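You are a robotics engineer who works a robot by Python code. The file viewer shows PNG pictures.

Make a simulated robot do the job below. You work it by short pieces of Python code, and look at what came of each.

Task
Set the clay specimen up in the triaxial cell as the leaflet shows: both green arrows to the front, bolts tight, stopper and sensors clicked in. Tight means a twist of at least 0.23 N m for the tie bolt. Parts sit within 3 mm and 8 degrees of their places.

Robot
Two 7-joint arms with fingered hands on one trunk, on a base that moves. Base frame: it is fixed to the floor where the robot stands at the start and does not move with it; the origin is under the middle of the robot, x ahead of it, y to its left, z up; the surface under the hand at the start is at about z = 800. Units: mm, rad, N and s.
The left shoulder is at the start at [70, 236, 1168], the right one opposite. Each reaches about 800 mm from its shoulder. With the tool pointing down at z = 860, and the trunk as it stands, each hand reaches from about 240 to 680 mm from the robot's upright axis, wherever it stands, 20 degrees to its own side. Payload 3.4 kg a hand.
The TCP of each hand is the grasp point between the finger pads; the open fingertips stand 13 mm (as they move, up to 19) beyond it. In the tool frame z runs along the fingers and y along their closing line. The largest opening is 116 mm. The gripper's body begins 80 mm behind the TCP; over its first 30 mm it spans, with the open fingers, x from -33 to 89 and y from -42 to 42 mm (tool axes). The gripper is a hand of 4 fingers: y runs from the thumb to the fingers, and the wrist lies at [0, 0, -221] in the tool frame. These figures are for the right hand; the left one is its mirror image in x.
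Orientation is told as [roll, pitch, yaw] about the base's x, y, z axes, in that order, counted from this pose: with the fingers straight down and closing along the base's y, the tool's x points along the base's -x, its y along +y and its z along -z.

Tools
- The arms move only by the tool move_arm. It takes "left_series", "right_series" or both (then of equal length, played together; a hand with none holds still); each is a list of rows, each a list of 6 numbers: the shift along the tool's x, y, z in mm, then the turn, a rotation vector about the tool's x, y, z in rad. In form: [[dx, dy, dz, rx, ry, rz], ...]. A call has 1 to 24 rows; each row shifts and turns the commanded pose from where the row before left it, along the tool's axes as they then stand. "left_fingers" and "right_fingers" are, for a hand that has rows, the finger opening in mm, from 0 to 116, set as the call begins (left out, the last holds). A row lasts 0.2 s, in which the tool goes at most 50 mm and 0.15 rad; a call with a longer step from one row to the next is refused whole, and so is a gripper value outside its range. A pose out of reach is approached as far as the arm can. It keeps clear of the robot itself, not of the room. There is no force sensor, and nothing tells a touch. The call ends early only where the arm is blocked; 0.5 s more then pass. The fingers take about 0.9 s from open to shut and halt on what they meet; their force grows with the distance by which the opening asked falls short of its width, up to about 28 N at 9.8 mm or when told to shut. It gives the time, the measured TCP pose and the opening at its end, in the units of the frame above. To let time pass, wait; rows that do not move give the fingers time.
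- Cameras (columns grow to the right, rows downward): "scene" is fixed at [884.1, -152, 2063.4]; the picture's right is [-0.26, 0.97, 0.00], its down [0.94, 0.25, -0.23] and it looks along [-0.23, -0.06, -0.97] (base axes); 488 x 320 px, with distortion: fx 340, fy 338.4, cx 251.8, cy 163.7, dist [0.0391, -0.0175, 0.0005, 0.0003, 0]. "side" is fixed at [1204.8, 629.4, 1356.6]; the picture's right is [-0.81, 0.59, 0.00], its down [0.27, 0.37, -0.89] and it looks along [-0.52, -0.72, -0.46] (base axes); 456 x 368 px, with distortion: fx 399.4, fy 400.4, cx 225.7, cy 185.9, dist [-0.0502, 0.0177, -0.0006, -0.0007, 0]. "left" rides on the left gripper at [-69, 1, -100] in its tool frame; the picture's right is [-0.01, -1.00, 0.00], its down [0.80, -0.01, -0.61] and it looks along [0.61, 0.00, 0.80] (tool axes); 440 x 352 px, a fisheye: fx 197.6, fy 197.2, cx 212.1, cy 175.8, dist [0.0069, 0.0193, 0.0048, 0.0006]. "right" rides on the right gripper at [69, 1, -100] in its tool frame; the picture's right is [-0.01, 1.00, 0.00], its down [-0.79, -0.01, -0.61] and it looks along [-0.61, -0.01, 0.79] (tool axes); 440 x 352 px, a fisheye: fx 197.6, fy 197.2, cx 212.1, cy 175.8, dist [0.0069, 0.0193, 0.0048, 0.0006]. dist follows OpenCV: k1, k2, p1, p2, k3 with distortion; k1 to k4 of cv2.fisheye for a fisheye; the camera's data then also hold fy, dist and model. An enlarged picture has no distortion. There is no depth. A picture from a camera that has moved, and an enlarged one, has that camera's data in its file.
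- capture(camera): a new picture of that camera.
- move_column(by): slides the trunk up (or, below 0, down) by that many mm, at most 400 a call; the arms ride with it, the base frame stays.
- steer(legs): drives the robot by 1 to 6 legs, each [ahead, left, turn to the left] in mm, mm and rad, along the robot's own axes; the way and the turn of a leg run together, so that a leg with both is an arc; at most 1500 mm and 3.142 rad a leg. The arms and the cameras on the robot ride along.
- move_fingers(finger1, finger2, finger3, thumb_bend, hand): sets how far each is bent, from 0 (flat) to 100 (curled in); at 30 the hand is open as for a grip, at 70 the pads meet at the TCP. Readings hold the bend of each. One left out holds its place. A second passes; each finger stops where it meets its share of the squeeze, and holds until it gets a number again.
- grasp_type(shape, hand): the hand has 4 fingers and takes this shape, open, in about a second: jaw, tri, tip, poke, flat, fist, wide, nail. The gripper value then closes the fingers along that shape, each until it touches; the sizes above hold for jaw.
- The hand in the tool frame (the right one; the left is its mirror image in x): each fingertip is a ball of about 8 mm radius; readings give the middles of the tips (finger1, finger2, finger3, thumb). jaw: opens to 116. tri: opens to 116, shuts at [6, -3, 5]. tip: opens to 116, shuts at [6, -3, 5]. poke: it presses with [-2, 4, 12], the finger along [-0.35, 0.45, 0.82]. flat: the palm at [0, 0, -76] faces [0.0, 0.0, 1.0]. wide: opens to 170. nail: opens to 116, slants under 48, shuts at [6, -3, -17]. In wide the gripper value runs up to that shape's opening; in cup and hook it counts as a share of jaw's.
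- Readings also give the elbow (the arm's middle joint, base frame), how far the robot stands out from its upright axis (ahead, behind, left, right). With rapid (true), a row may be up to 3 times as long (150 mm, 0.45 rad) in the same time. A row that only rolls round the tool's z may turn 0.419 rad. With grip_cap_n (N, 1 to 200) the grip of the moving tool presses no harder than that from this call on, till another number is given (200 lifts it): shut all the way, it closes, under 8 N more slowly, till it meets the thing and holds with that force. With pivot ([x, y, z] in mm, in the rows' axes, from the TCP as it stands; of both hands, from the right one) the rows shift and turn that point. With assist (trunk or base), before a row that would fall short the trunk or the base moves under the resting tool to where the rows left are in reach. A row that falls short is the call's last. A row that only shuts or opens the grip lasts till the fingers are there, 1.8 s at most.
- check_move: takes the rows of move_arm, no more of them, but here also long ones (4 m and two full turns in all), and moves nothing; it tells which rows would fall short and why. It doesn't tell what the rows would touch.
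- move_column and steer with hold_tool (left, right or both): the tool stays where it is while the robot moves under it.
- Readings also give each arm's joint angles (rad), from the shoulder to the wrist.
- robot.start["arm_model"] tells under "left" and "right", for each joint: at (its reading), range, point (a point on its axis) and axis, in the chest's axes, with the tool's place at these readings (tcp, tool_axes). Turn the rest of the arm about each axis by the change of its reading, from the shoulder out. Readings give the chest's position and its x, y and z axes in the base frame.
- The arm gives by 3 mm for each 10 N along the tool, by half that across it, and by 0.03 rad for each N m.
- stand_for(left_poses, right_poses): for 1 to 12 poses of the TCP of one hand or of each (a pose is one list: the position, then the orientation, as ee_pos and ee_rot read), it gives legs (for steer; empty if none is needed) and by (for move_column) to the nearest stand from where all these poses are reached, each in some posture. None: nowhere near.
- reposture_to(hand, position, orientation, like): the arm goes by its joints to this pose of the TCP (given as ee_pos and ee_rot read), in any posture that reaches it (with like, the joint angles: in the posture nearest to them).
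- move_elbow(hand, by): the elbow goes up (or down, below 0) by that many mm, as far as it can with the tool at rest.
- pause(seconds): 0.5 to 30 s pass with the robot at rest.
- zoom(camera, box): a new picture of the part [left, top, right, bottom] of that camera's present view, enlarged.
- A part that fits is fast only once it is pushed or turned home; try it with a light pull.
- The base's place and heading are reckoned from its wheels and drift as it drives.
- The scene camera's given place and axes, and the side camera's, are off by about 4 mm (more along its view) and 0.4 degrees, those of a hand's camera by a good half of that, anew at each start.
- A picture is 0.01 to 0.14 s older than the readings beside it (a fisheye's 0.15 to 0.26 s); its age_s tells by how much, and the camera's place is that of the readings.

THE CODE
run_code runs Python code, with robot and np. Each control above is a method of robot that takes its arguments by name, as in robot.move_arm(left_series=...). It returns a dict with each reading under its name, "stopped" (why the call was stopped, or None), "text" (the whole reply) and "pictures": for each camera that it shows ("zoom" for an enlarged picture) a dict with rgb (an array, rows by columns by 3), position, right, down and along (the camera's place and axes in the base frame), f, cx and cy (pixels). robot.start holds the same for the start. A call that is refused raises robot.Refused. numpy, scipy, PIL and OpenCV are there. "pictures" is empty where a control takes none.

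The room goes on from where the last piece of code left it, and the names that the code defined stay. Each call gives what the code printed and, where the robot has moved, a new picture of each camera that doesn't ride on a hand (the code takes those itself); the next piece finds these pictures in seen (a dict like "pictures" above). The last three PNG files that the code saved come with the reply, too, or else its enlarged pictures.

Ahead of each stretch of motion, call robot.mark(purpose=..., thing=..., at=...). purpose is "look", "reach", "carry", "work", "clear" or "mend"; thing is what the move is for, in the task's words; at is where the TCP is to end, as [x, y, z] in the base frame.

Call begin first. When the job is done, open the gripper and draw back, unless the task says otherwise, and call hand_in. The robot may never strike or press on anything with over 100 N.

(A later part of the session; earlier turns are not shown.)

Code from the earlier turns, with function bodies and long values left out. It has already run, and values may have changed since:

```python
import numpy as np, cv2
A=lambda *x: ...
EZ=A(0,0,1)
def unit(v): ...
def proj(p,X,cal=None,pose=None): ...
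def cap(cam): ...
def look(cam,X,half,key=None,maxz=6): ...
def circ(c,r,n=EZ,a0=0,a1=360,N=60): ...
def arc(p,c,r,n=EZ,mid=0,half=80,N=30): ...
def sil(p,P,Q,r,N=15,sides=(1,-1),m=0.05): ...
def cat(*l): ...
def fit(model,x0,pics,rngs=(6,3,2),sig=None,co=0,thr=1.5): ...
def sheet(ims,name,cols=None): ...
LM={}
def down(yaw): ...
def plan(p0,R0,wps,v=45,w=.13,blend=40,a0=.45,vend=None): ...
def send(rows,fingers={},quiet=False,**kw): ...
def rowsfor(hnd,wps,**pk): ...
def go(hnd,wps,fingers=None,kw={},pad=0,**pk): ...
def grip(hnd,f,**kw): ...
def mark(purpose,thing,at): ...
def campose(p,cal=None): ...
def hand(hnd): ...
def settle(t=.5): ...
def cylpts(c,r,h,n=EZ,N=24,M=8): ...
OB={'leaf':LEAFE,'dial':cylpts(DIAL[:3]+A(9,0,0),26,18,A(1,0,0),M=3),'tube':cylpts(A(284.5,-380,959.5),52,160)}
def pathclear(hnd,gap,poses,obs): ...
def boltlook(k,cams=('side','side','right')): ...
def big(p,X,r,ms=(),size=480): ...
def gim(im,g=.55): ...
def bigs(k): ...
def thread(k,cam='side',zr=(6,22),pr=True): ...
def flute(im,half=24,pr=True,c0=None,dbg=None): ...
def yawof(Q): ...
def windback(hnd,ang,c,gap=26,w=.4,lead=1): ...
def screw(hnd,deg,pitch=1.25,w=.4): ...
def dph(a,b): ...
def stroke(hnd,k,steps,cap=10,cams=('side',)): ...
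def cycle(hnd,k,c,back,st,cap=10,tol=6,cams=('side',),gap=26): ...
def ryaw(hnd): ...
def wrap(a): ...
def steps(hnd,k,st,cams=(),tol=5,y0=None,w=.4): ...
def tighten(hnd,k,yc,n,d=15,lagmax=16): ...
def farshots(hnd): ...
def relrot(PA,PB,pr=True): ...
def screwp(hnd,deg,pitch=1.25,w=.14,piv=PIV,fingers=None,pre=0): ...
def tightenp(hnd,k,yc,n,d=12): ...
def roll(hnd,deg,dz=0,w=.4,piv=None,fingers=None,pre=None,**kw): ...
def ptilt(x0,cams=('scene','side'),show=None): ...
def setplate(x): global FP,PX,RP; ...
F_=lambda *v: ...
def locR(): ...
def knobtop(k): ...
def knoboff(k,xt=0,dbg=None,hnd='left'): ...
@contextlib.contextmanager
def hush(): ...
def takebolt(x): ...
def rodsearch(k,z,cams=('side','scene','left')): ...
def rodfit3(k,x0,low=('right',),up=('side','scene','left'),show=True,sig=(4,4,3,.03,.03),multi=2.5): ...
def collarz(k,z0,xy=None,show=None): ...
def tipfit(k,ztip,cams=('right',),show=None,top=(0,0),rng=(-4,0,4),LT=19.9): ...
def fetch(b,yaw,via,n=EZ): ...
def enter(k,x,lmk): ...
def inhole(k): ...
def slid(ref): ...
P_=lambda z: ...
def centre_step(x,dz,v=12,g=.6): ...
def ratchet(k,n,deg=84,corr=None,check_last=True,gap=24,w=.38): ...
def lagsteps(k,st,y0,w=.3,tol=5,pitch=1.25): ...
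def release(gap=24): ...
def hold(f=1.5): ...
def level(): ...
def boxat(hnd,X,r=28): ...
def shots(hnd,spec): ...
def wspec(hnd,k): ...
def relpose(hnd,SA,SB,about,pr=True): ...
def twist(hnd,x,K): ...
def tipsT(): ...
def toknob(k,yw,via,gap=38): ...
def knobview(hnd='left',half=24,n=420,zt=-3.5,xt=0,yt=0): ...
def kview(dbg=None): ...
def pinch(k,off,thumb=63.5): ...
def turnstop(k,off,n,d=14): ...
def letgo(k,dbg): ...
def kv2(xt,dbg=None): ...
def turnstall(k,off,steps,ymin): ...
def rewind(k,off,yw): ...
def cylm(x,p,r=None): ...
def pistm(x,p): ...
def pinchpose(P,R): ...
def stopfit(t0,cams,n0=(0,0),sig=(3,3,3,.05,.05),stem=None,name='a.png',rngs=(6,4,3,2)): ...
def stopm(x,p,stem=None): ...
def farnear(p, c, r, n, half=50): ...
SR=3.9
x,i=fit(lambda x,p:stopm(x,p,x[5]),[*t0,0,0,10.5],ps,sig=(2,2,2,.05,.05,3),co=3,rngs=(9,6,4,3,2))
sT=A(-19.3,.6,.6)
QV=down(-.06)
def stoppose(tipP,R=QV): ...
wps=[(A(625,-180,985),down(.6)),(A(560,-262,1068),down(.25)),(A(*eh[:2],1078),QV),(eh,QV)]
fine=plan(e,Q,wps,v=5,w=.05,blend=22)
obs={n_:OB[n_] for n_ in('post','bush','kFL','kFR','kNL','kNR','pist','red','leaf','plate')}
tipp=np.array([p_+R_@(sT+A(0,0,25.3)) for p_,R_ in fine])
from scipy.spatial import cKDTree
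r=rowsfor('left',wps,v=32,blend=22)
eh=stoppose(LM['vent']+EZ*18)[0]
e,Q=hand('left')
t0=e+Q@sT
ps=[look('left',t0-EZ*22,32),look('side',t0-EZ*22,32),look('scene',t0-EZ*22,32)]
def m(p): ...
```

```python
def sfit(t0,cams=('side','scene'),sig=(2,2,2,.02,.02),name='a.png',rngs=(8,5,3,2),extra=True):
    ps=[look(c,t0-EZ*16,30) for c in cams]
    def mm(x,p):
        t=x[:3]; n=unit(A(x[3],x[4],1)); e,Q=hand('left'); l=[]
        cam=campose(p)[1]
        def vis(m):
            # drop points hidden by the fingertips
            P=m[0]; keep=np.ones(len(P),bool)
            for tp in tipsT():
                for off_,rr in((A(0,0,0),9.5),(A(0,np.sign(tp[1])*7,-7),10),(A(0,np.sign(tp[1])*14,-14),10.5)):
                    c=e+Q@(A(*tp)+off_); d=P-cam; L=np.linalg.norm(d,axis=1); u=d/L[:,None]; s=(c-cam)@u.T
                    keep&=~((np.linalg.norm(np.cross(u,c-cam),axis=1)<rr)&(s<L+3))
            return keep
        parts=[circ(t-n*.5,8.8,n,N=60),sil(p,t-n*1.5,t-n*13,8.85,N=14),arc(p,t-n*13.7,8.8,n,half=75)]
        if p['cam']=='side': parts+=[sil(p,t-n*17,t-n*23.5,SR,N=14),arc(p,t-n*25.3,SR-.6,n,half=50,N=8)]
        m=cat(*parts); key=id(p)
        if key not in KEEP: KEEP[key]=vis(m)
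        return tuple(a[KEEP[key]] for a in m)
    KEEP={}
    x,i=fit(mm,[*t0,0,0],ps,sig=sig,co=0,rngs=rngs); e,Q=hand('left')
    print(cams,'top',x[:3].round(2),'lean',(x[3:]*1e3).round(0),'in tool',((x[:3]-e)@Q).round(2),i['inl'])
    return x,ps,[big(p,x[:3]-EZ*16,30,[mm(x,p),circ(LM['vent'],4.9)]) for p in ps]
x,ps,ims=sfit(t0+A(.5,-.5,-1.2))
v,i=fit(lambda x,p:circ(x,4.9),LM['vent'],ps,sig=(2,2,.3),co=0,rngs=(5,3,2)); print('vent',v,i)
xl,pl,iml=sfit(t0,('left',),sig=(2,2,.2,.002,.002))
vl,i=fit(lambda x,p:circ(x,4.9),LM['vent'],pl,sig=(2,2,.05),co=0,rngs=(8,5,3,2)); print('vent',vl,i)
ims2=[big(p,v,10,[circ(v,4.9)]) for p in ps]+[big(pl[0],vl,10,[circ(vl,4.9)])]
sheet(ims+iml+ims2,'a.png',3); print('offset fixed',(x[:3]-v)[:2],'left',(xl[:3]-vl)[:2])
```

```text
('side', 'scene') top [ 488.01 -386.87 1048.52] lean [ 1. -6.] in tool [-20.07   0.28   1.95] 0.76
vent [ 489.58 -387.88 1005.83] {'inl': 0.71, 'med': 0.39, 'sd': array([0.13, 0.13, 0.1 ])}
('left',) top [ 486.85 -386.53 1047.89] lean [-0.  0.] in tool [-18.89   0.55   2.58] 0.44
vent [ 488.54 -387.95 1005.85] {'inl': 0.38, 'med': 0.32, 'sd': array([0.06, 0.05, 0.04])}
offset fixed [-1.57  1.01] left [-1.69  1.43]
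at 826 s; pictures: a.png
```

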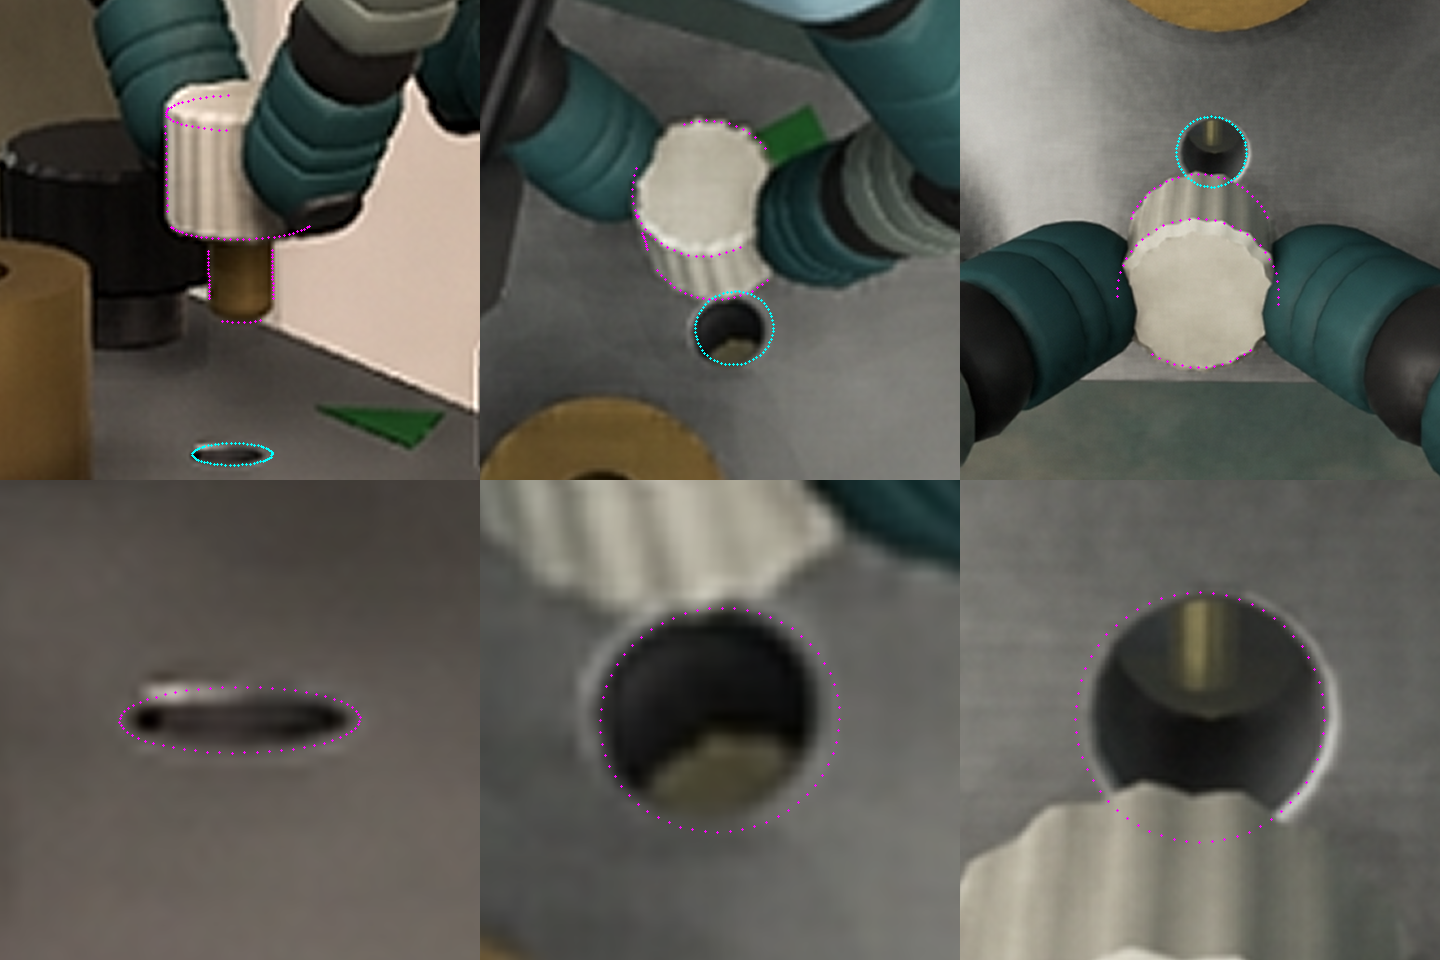

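```python
VENT=A(489.6,-388.2,1005.8)
def nudge(hnd,d,n=3,fingers=None,lat=(.7,.3),**kw):
    """shift by d (world); the sideways part comes first"""
    e,Q=hand(hnd); d=np.asarray(d,float); la=A(d[0],d[1],0); ve=A(0,0,d[2]); rows=[]
    wv=np.ones(n); wv[0]=wv[-1]=.6; wv/=wv.sum()
    for j in range(n): rows.append([*map(float,(la*(lat[j] if j<len(lat) else 0)+ve*wv[j])@Q),0,0,0])
    r=send({hnd:rows},{} if fingers is None else {hnd:fingers},**kw); settle(); return r
nudge('left',A(1.6,-1.4,-14.3),3)
x,ps,ims=sfit(x[:3]+A(1.6,-1.4,-14.3)); print((x[:3]-VENT))
p=look('left',VENT+EZ*15,60)
sheet(ims+[gim(p['rgb'],.7)],'a.png',3)
```

```text
left p [ 469.58 -388.3  1036.1 ] rpy [  2.  -2. -54.] gap 12.8 elb [ 564. -111. 1346.] q [ 1.69  0.2  -1.89  1.67 -1.48  1.27  0.37] leaf 209 chestz 1321.4 t 827.1 
('side', 'scene') top [ 489.74 -389.11 1034.73] lean [-1.  7.] in tool [-20.27   0.3    1.41] 0.78
[ 0.14 -0.91 28.93]
at 828 s; pictures: scene, side, a.png
```

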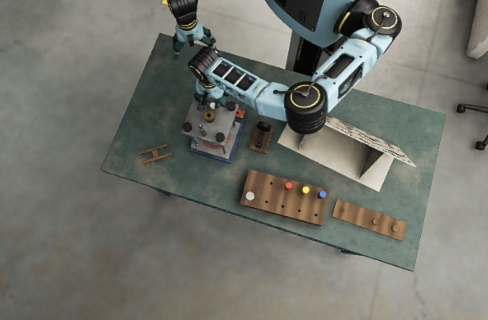

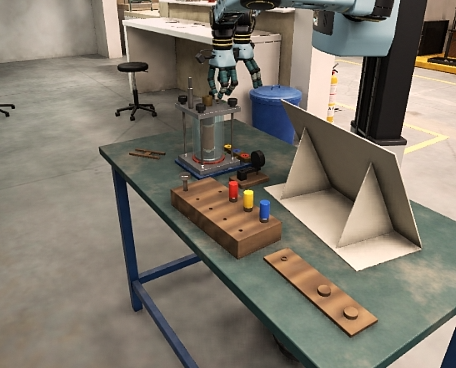

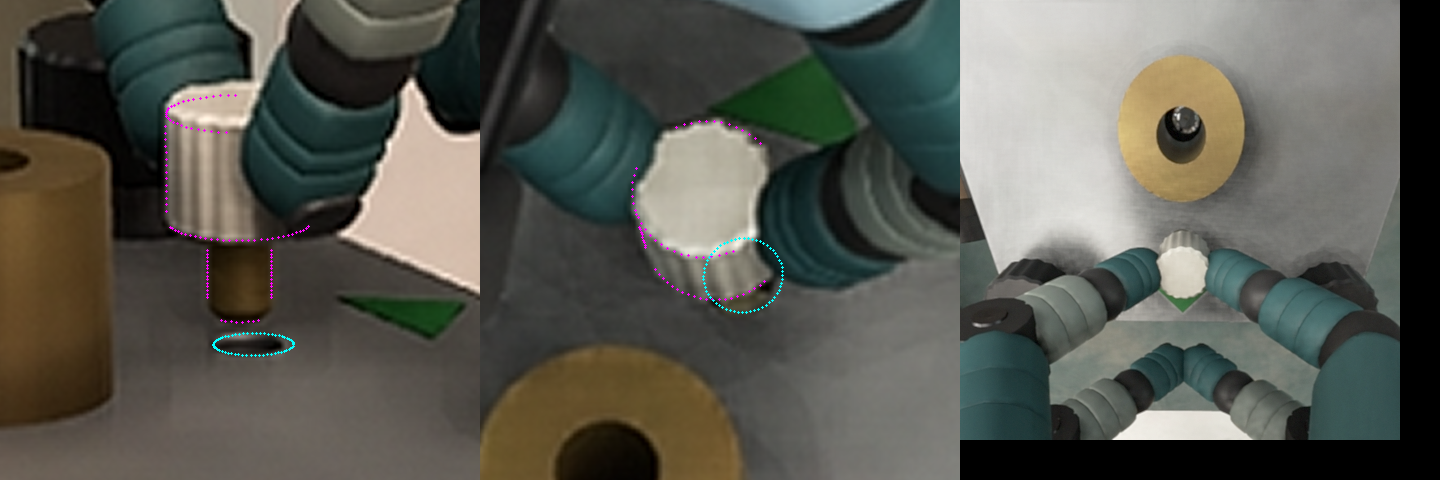

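```python
mark('work','stopper',stoppose(VENT-EZ*11.3)[0])
e0=hand('left')[0]
nudge('left',A(0,.7,-9),4)
x,ps,ims=sfit(x[:3]+A(0,.7,-9)); print((x[:3]-VENT),hand('left')[0]-e0)
p=look('left',VENT+EZ*15,60)
sheet(ims+[gim(p['rgb'],.7)],'a.png',3)
```

```text
left p [ 470.37 -387.4  1026.4 ] rpy [  0.  -4. -54.] gap 12.8 elb [ 564. -112. 1342.] q [ 1.68  0.19 -1.9   1.67 -1.5   1.25  0.38] leaf 203 chestz 1321.4 t 828.6 
('side', 'scene') top [ 490.03 -387.45 1026.44] lean [8. 6.] in tool [-19.74   0.83  -0.4 ] 0.69
[ 0.43  0.75 20.64] [  0.16   0.52 -10.4 ]
at 829 s; pictures: scene, side, a.png
```

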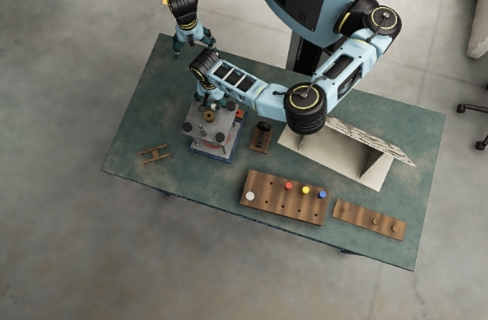

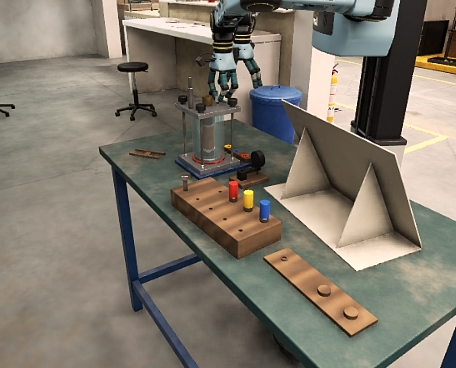

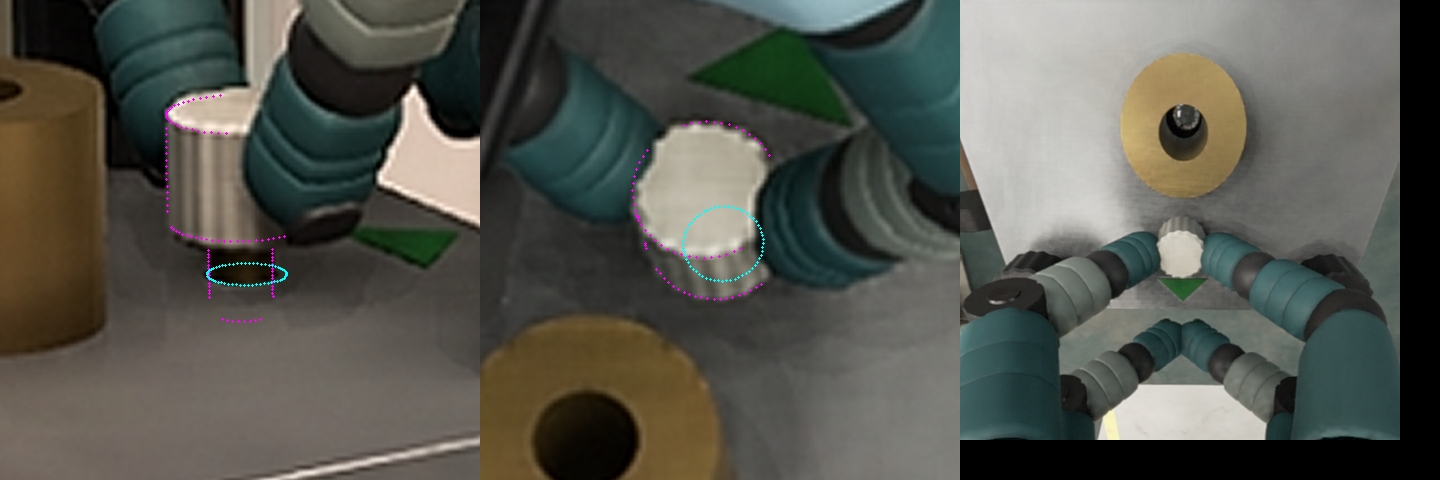

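```python
def ztrack(p0,p1,box):
    """shift (px) of a patch between two pictures of one fixed camera view"""
    import cv2
    a=cv2.cvtColor(p0['rgb'].astype(np.uint8),cv2.COLOR_RGB2GRAY).astype(np.float32); b=cv2.cvtColor(p1['rgb'].astype(np.uint8),cv2.COLOR_RGB2GRAY).astype(np.float32)
    return a,b
def sview(): return look('side',VENT+EZ*10,24)
s0=sview(); e0=hand('left')[0]
nudge('left',A(0,0,-9.5),4)
s1=sview()
x,ps,ims=sfit(VENT+EZ*14.5); print((x[:3]-VENT),hand('left')[0]-e0,tipsT())
sheet([big(s,VENT+EZ*10,20,[],600) for s in(s0,s1)]+[ims[0]],'a.png',3)
```

```text
left p [ 469.38 -388.   1021.9 ] rpy [ -2.  -8. -55.] gap 12.9 elb [ 560. -113. 1343.] q [ 1.69  0.18 -1.93  1.67 -1.49  1.23  0.38] leaf 201 chestz 1321.2 t 830.1 
('side', 'scene') top [ 489.66 -387.68 1021.58] lean [ 5. 63.] in tool [-20.33   1.46   0.42] 0.67
[ 0.06  0.52 15.78] [-1.37 -0.92 -3.88] [[-18.4, 13.6, 3.3], [19.1, 4.4, 0.9], [18.9, -5.1, 1.3], [-19.1, -12.6, 4.1]]
at 831 s; pictures: scene, side, a.png
```

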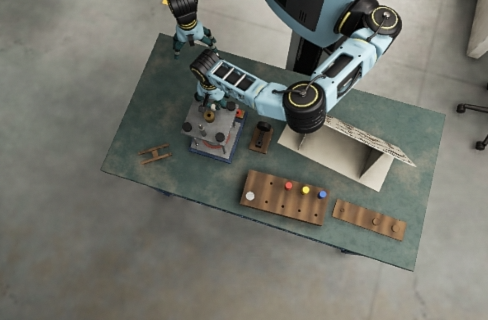

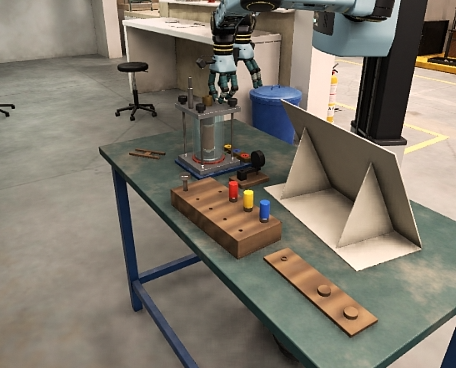

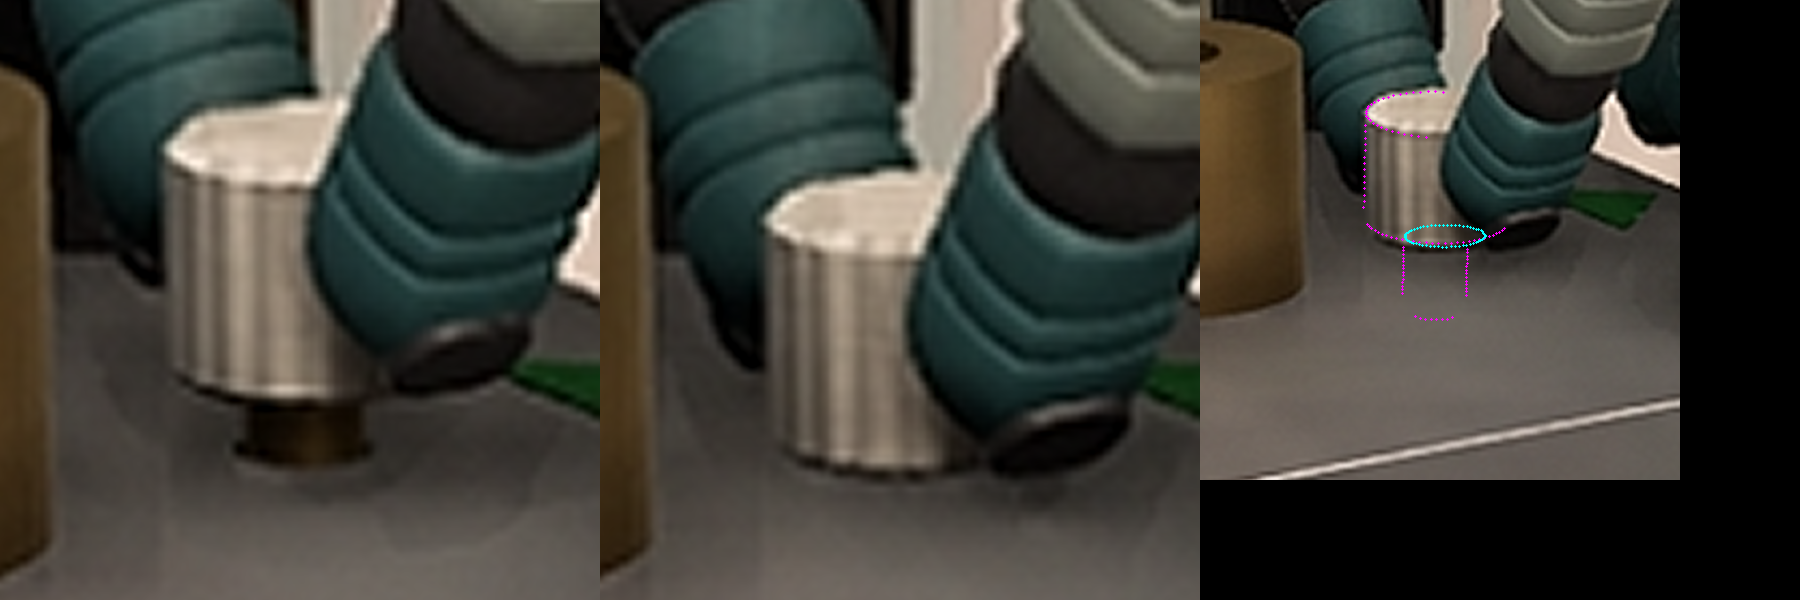

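```python
import cv2
def pshift(p0,p1,X,half=(4,4),srch=40):
    """shift in mm (right, down) of the patch round X between two pictures"""
    g=lambda p:cv2.GaussianBlur(np.sqrt(p['rgb'].astype(np.float32).mean(2)),(0,0),.7)
    u=np.ravel(proj(p0,X)); s=p0['f']/np.linalg.norm(X-campose(p0)[1]); hx,hy=int(half[0]*s),int(half[1]*s); a,b=int(round(u[0])),int(round(u[1]))
    u1=np.ravel(proj(p1,X)); T=g(p0)[b-hy:b+hy+1,a-hx:a+hx+1]; I=g(p1)
    R_=cv2.matchTemplate(I,T,cv2.TM_CCOEFF_NORMED); M=np.full_like(R_,-1); a1,b1=int(u1[0])-hx,int(u1[1])-hy
    M[max(b1-srch,1):b1+srch,max(a1-srch//3,1):a1+srch//3]=R_[max(b1-srch,1):b1+srch,max(a1-srch//3,1):a1+srch//3]
    j,i=np.unravel_index(M.argmax(),M.shape); q=lambda l,c,r:(l-r)/(2*(l-2*c+r))
    d=A(i+q(*R_[j,i-1:i+2])+hx-a,j+q(*R_[j-1:j+2,i])+hy-b)-(u1-u); return (d/s).round(2),round(float(M.max()),2)
sr=campose(s1)[0][:,0]
XS=VENT+EZ*14-sr*5
print(pshift(s0,s1,XS+EZ*5))
e0=hand('left')[0]
nudge('left',A(0,0,-4),2)
s2=sview(); print(pshift(s1,s2,XS),hand('left')[0]-e0,tipsT())
sheet([big(s,VENT+EZ*10,20,[],600) for s in(s1,s2)],'a.png',3)
```

```text
(array([-0.02,  4.73]), 0.98)
left p [ 469.27 -387.5  1019.1 ] rpy [ -4. -14. -56.] gap 13.0 elb [ 559. -113. 1343.] q [ 1.68  0.18 -1.93  1.67 -1.5   1.23  0.38] leaf 199 chestz 1321.2 t 831.2 
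(array([0.  , 0.03]), 1.0) [-0.1  0.1 -3.1] [[-18.4, 13.6, 3.3], [19.1, 4.4, 0.9], [18.9, -5.1, 1.3], [-19.0, -12.4, 3.0]]
at 832 s; pictures: scene, side, a.png
```

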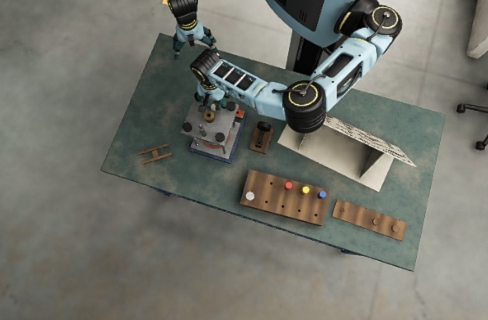

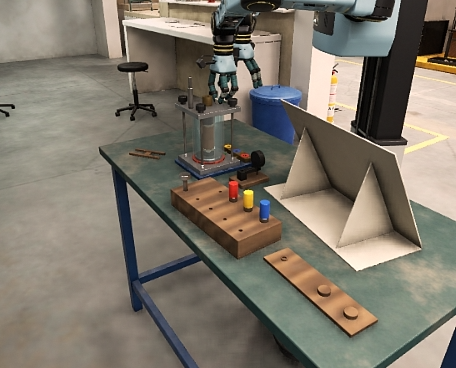

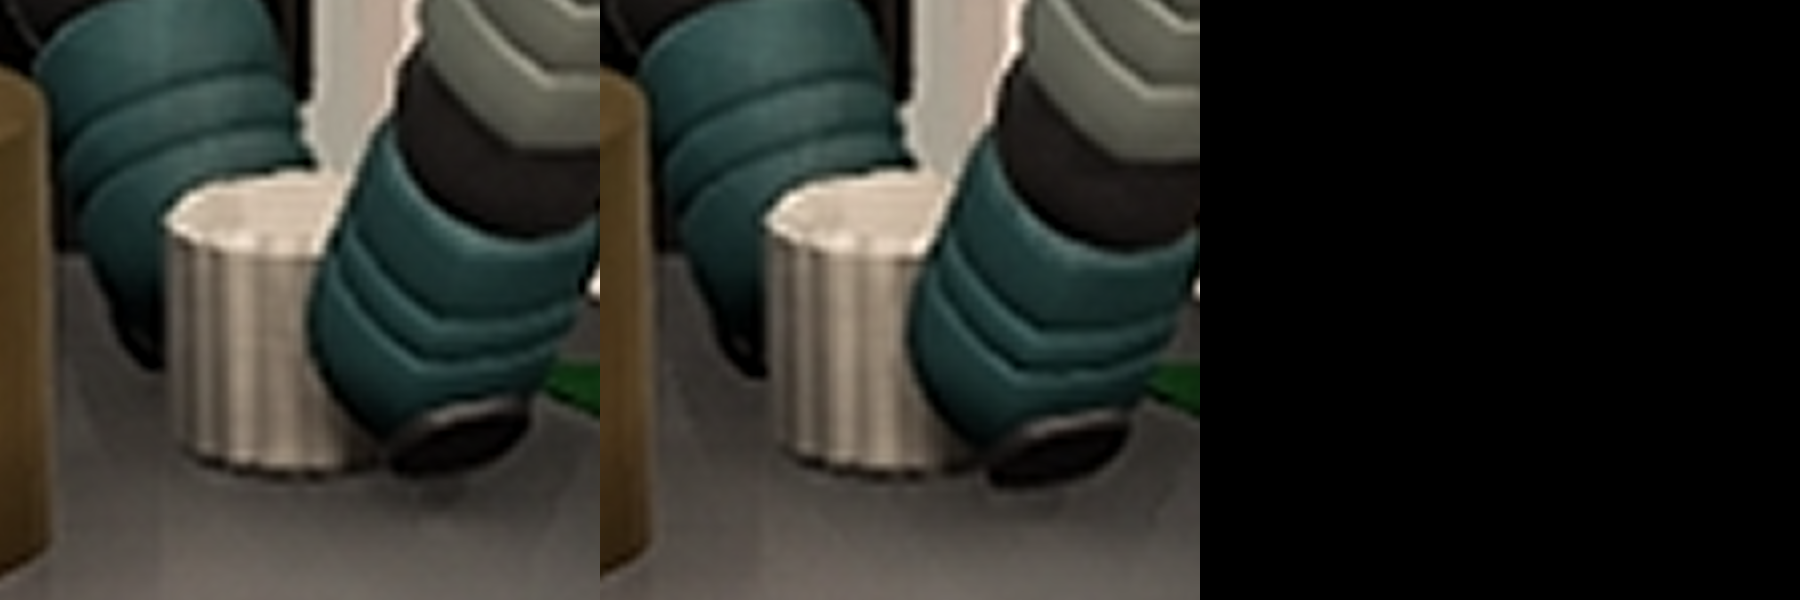

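```python
e0=hand('left')[0]
nudge('left',A(0,0,10.2),3)
s3=sview(); print(pshift(s2,s3,XS),hand('left')[0]-e0,tipsT())
XF=VENT+EZ*22+sr*12
print('finger',pshift(s2,s3,XF),pshift(s1,s2,XF),pshift(s0,s1,XF+EZ*5))
sheet([big(s,VENT+EZ*10,20,[],600) for s in(s2,s3)],'a.png',3)
```

```text
left p [ 469.78 -388.2  1021.5 ] rpy [  2.  -4. -57.] gap 14.1 elb [ 561. -114. 1341.] q [ 1.69  0.18 -1.92  1.67 -1.49  1.23  0.38] leaf 199 chestz 1319.3 t 832.6 
(array([-0.07,  0.1 ]), 0.98) [ 0.6 -0.3  3. ] [[-18.4, 13.6, 3.3], [19.1, 4.4, 0.9], [18.9, -5.1, 1.3], [-19.0, -12.4, 3.0]]
finger (array([-0.41, -1.61]), 0.99) (array([-0.2 ,  0.74]), 0.99) (array([0.41, 5.98]), 0.99)
at 833 s; pictures: scene, side, a.png
```

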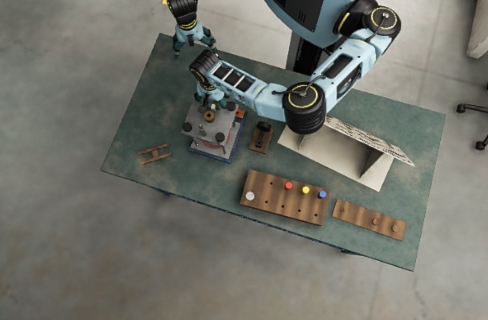

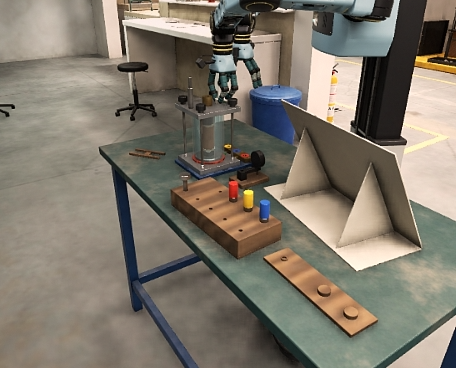

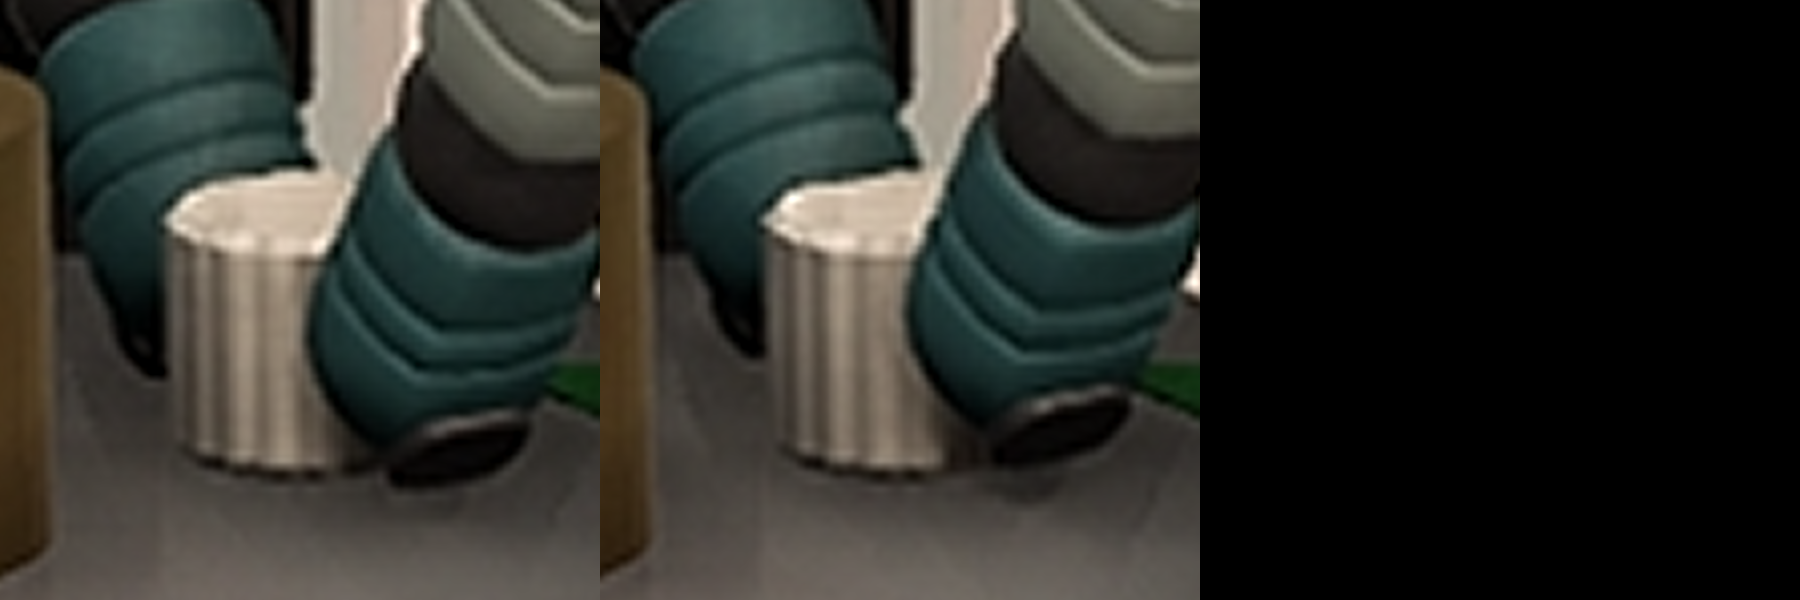

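```python
e,Q=hand('left'); pa=look('left',LM['bush'],45); sa=look('side',e+EZ*100,50)
mark('clear','stopper',e+EZ*50)
grip('left',23); settle()
pb=look('left',LM['bush'],45); sb=look('side',e+EZ*100,50); s4=sview()
print('hand body',pshift(sa,sb,e+EZ*110,half=(20,14),srch=20),'stopper',pshift(s3,s4,XS), hand('left')[0]-e)
x,ps,ims=sfit(VENT+EZ*15); print(x[:3]-VENT)
sheet([big(s4,VENT+EZ*10,20,[],600),gim(sb['rgb']),gim(pb['rgb'])],'a.png',3)
```

```text
left p [ 469.28 -388.4  1024.5 ] rpy [  1.  -3. -54.] gap 21.3 elb [ 561. -113. 1342.] q [ 1.69  0.19 -1.92  1.67 -1.49  1.24  0.38] leaf 200 chestz 1319.7 t 834.5 
hand body (array([ 0.68, -1.8 ]), 0.97) stopper (array([ 0.03, -0.03]), 0.98) [-0.33  0.19  1.85]
('side', 'scene') top [ 489.52 -388.33 1021.5 ] lean [-1. -1.] in tool [-20.05   0.8    2.11] 0.67
[-0.08 -0.13 15.7 ]
at 835 s; pictures: scene, side, a.png
```

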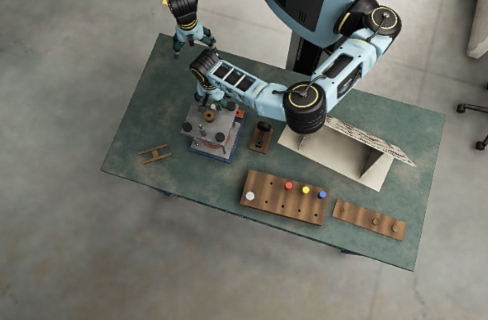

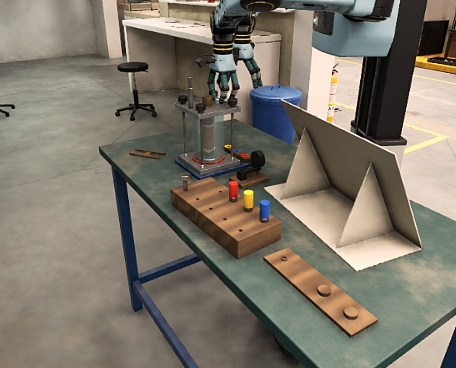

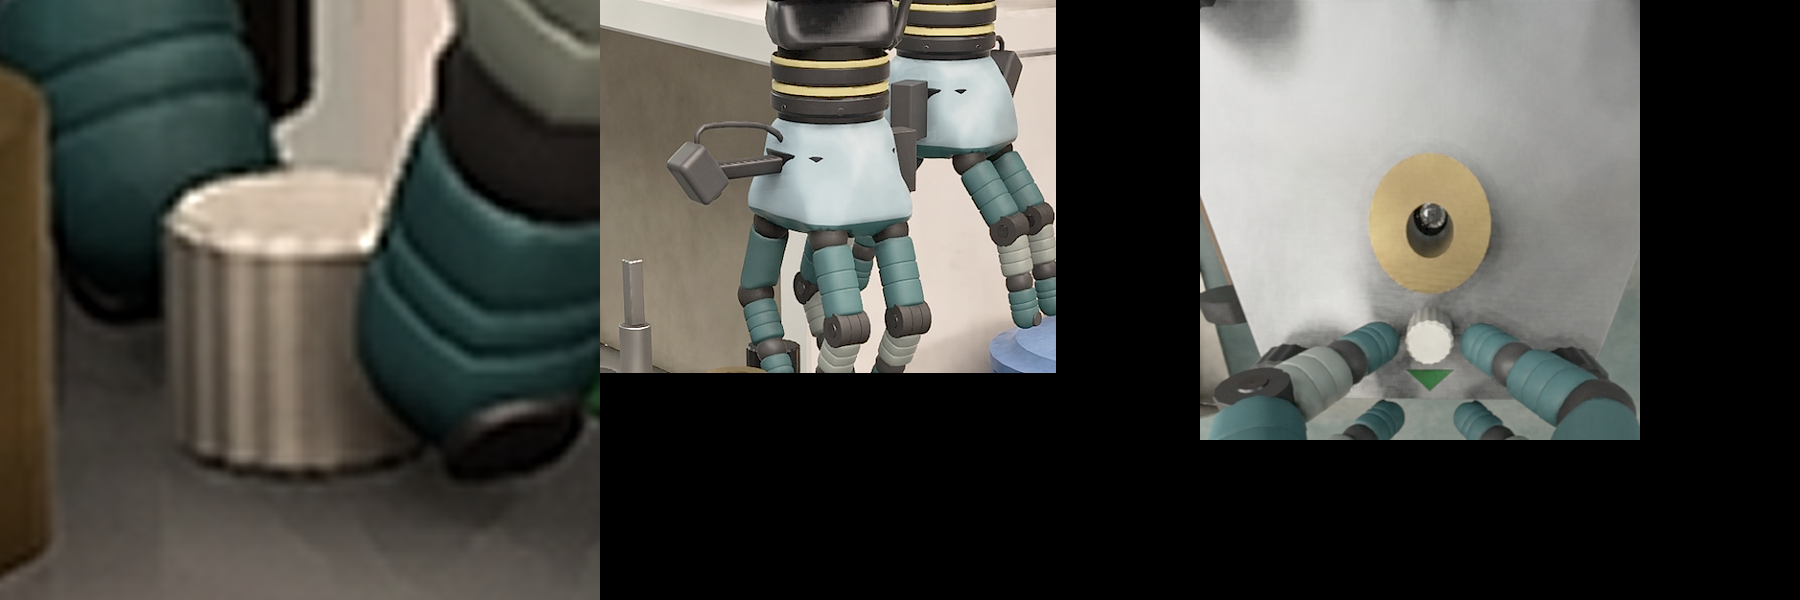

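```python
OB['stopper']=cylpts(VENT+EZ*15.7,9,15); LM['stopv']=VENT+EZ*15.7
e,Q=hand('left'); PT=A(728.5,-202.4,898.2); QP=down(-.06)
eP=PT-EZ*5.5-QP@A(-19,0,4.5)
w1=[(e+EZ*40,Q),(A(500,-320,1078),Q),(A(575,-262,1050),QP)]
w2=[(A(*(eP[:2]+A(-25,-12)),975),QP),(eP+EZ*28,QP)]
obs={n_:OB[n_] for n_ in('post','bush','kFL','kFR','kNL','kNR','pist','red','leaf','plate','stopper')}
print({a:b[0] for a,b in pathclear('left',23,plan(e,Q,w1,v=5,w=.05,blend=18),obs).items()})
print({a:b[0] for a,b in pathclear('left',42,plan(*w1[-1],w2+[(eP,QP)],v=5,w=.05,blend=18),obs).items()})
print(robot.check_move(left_series=rowsfor('left',w1+w2+[(eP,QP)],v=36,blend=18))['text'])
```

```text
{'post': 28.5, 'bush': 18.5, 'kFL': 27.7, 'kFR': 73.2, 'kNL': 7.6, 'kNR': 7.4, 'pist': 185.0, 'red': 209.8, 'leaf': 107.7, 'plate': 184.8, 'stopper': 1.8}
{'post': 56.6, 'bush': 69.9, 'kFL': 26.4, 'kFR': 118.4, 'kNL': 70.0, 'kNR': 138.4, 'pist': 6.1, 'red': 57.4, 'leaf': 115.3, 'plate': 134.2, 'stopper': 97.2}
every row is in reach
left fingertips at the last pose, as now bent (base frame): [[730.0, -186.0, 891.0], [692.0, -184.0, 891.0], [689.0, -222.0, 891.0], [727.0, -225.0, 891.0]]
at 835 s; pictures: scene, side
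```

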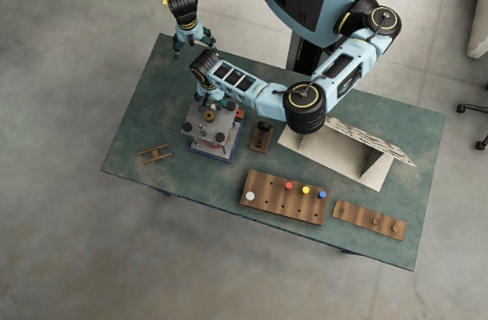

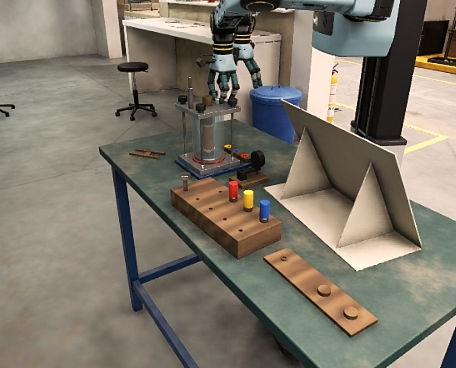

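```python
go('left',[(e+EZ*38,Q)],v=22)
mark('reach','piston',eP)
wps=[(A(490,-335,1078),Q),(A(590,-255,1048),QP)]+w2
print({a:b[0] for a,b in pathclear('left',42,plan(*hand('left'),wps,v=5,w=.05,blend=18),obs).items()})
assert min(b[0] for b in pathclear('left',42,plan(*hand('left'),wps,v=5,w=.05,blend=18),obs).values())>10
go('left',wps,fingers=42,v=36,blend=18); settle()
def headfit(t0,cams=('left',),sig=(3,3,.3,.002,.002),rod=None,name='a.png',rngs=(10,6,3,2),co=0):
    ps=[look(c,t0-EZ*(6 if c!='side' or not rod else 45),28 if c!='side' or not rod else 60) for c in cams]
    def mm(x,p):
        t=x[:3]; n=unit(A(x[3],x[4],1)); l=[*farnear(p,t-n*.5,15,n,55),arc(p,t-n*11.6,15,n,half=55)]
        if rod and p['cam']=='side': l+=[sil(p,t-n*20,t-n*rod,5.95,N=40)]
        return cat(*l)
    x,i=fit(mm,[*t0,0,0],ps,sig=sig,co=co,rngs=rngs); e,Q=hand('left')
    print('top',x[:3].round(2),'lean',(x[3:]*1e3).round(0),'in tool',((x[:3]-e)@Q).round(2),i['inl'])
    sheet([big(p,x[:3]-EZ*(6 if p['cam']!='side' or not rod else 45),28 if p['cam']!='side' or not rod else 60,[mm(x,p)]) for p in ps],name,3); return x
x=headfit(PT)
```

```text
left p [ 469.88 -387.9  1060.7 ] rpy [  1.  -3. -54.] gap 23.1 elb [ 563. -107. 1360.] q [ 1.75  0.21 -1.86  1.7  -1.43  1.3   0.37] leaf 216 chestz 1320.7 t 836.4 
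{'post': 32.5, 'bush': 25.0, 'kFL': 19.5, 'kFR': 79.4, 'kNL': 23.0, 'kNR': 25.5, 'pist': 18.6, 'red': 72.7, 'leaf': 109.8, 'plate': 149.0, 'stopper': 31.0}
left p [ 709.46 -202.68  925.2 ] rpy [ -3.   1. -63.] gap 41.8 elb [ 590.   38. 1294.] q [ 1.49  0.74 -2.02  1.39 -1.54  1.06 -0.42] leaf 178 chestz 1325.0 t 840.1 
top [ 727.33 -202.93  895.73] lean [5. 0.] in tool [-17.69   1.11  29.01] 0.92
at 841 s; pictures: scene, side, a.png
```

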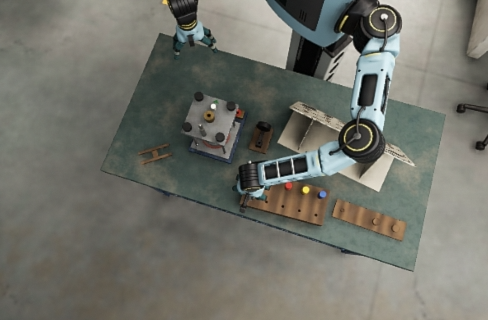

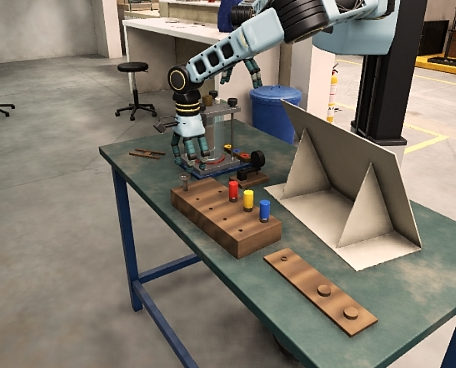

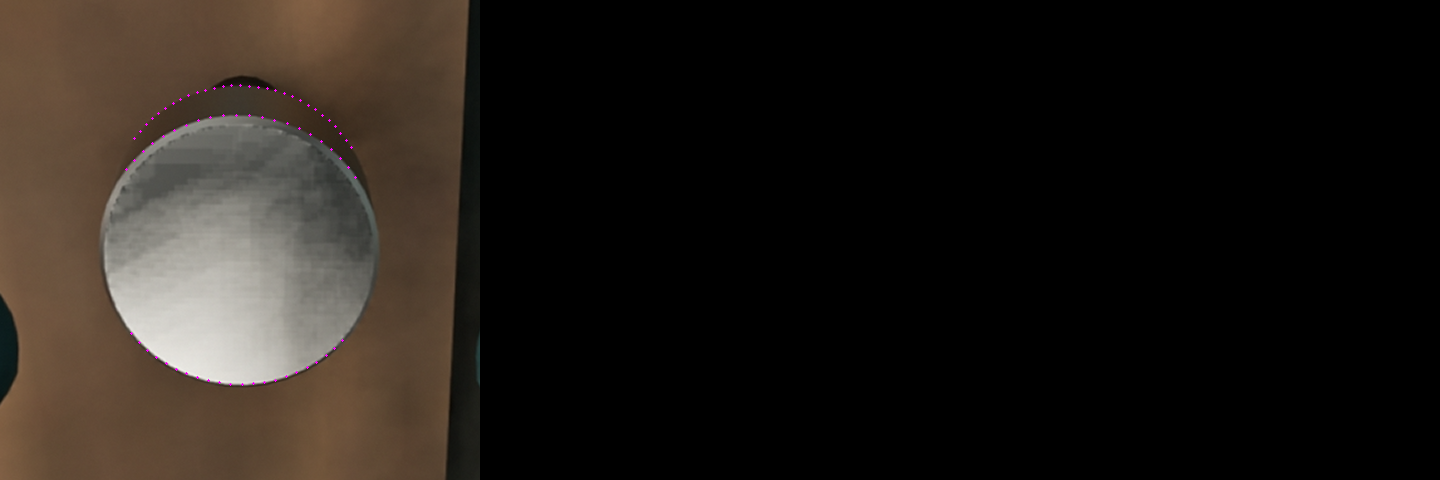

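```python
def attop(X,z,cam='left'):
    c=campose(cap(cam))[1]; d=X-c; return c+d*(z-c[2])/d[2]
e,Q=hand('left'); T=attop(x[:3],898.2); print((T-e)@Q)
nudge('left',(T-Q@A(-19,0,-1))-e,4)
x=headfit(PT); e,Q=hand('left'); T=attop(x[:3],898.2); print((T-e)@Q)
p=look('side',PT-EZ*8,30); gim(p['rgb'],.7).save('b.png')
```

```text
[-18.67   1.08  26.54]
left p [ 710.56 -202.27  897.5 ] rpy [ -3.   3. -63.] gap 41.8 elb [ 589.   29. 1279.] q [ 1.42  0.7  -2.03  1.32 -1.55  1.01 -0.44] leaf 165 chestz 1325.0 t 841.8 
top [ 727.8  -202.74  896.31] lean [ 6. -0.] in tool [-18.04   0.79   0.78] 0.85
[-18.99   0.76  -1.11]
at 842 s; pictures: scene, side, a.png, b.png
```

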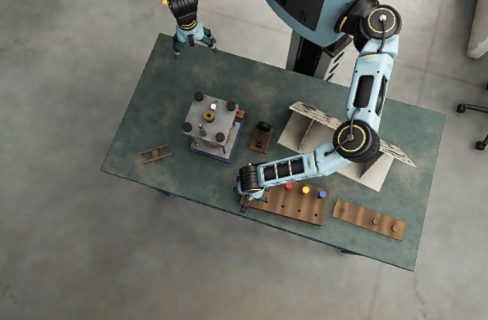

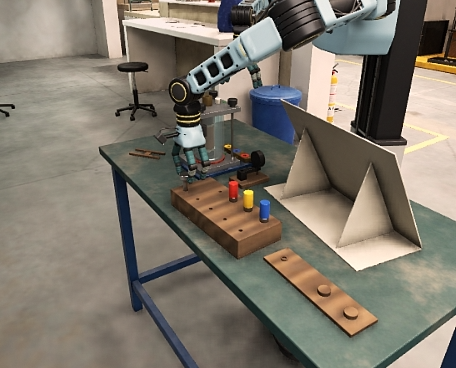

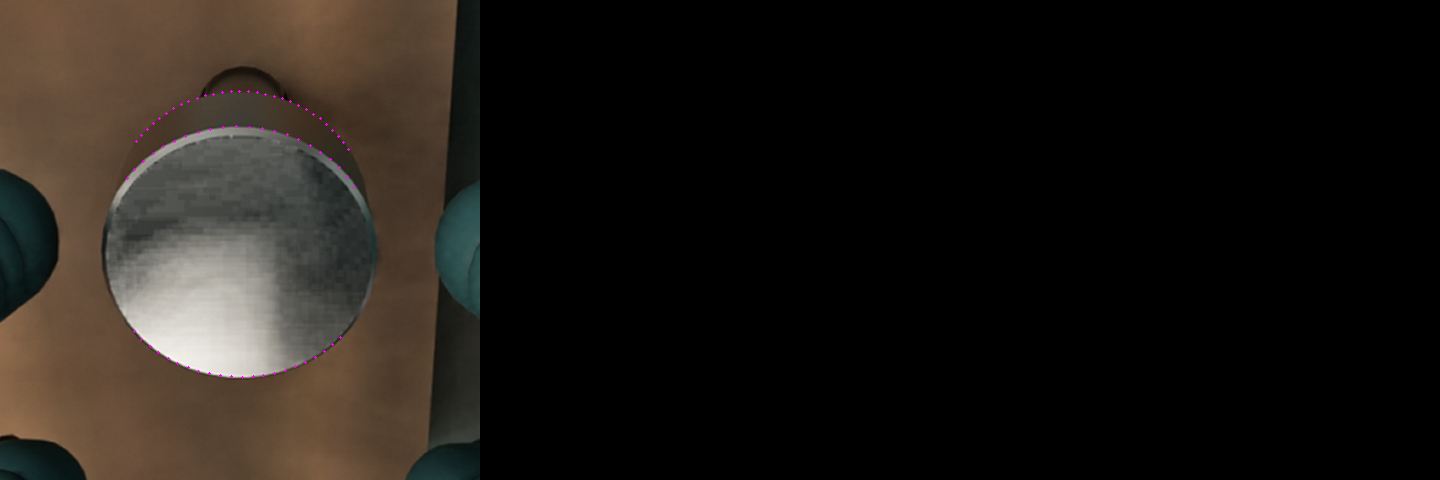

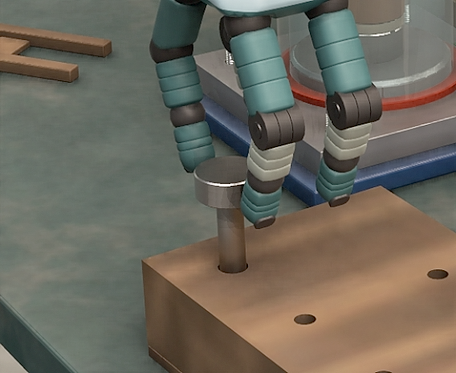

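```python
grip('left',18); settle(); print(tipsT())
mark('carry','piston',A(507.6,-389,1060))
e,Q=hand('left'); go('left',[(e+EZ*70,Q)],v=14); settle()
e,Q=hand('left'); t0=e+Q@A(-19,.4,-1.2)
x=headfit(t0,('side','scene','left'),sig=(2,2,2,.03,.03),rod=70,co=3,rngs=(6,4,3,2))
```

```text
left p [ 709.96 -202.77  897.1 ] rpy [ -1.   3. -63.] gap 23.3 elb [ 589.   28. 1279.] q [ 1.42  0.7  -2.03  1.32 -1.55  1.01 -0.44] leaf 165 chestz 1324.9 t 843.5 
[[-18.7, 20.5, 4.1], [18.3, 4.7, 0.8], [19.3, -6.4, -0.3], [-18.6, -18.6, 3.8]]
left p [ 709.85 -200.68  967.5 ] rpy [ -3.   3. -63.] gap 21.2 elb [ 590.   51. 1315.] q [ 1.58  0.79 -2.02  1.48 -1.52  1.13 -0.41] leaf 192 chestz 1325.2 t 846.0 
top [ 728.22 -201.71  967.4 ] lean [ 3. 18.] in tool [-18.35   0.19   0.02] 0.63
at 846 s; pictures: scene, side, a.png
```

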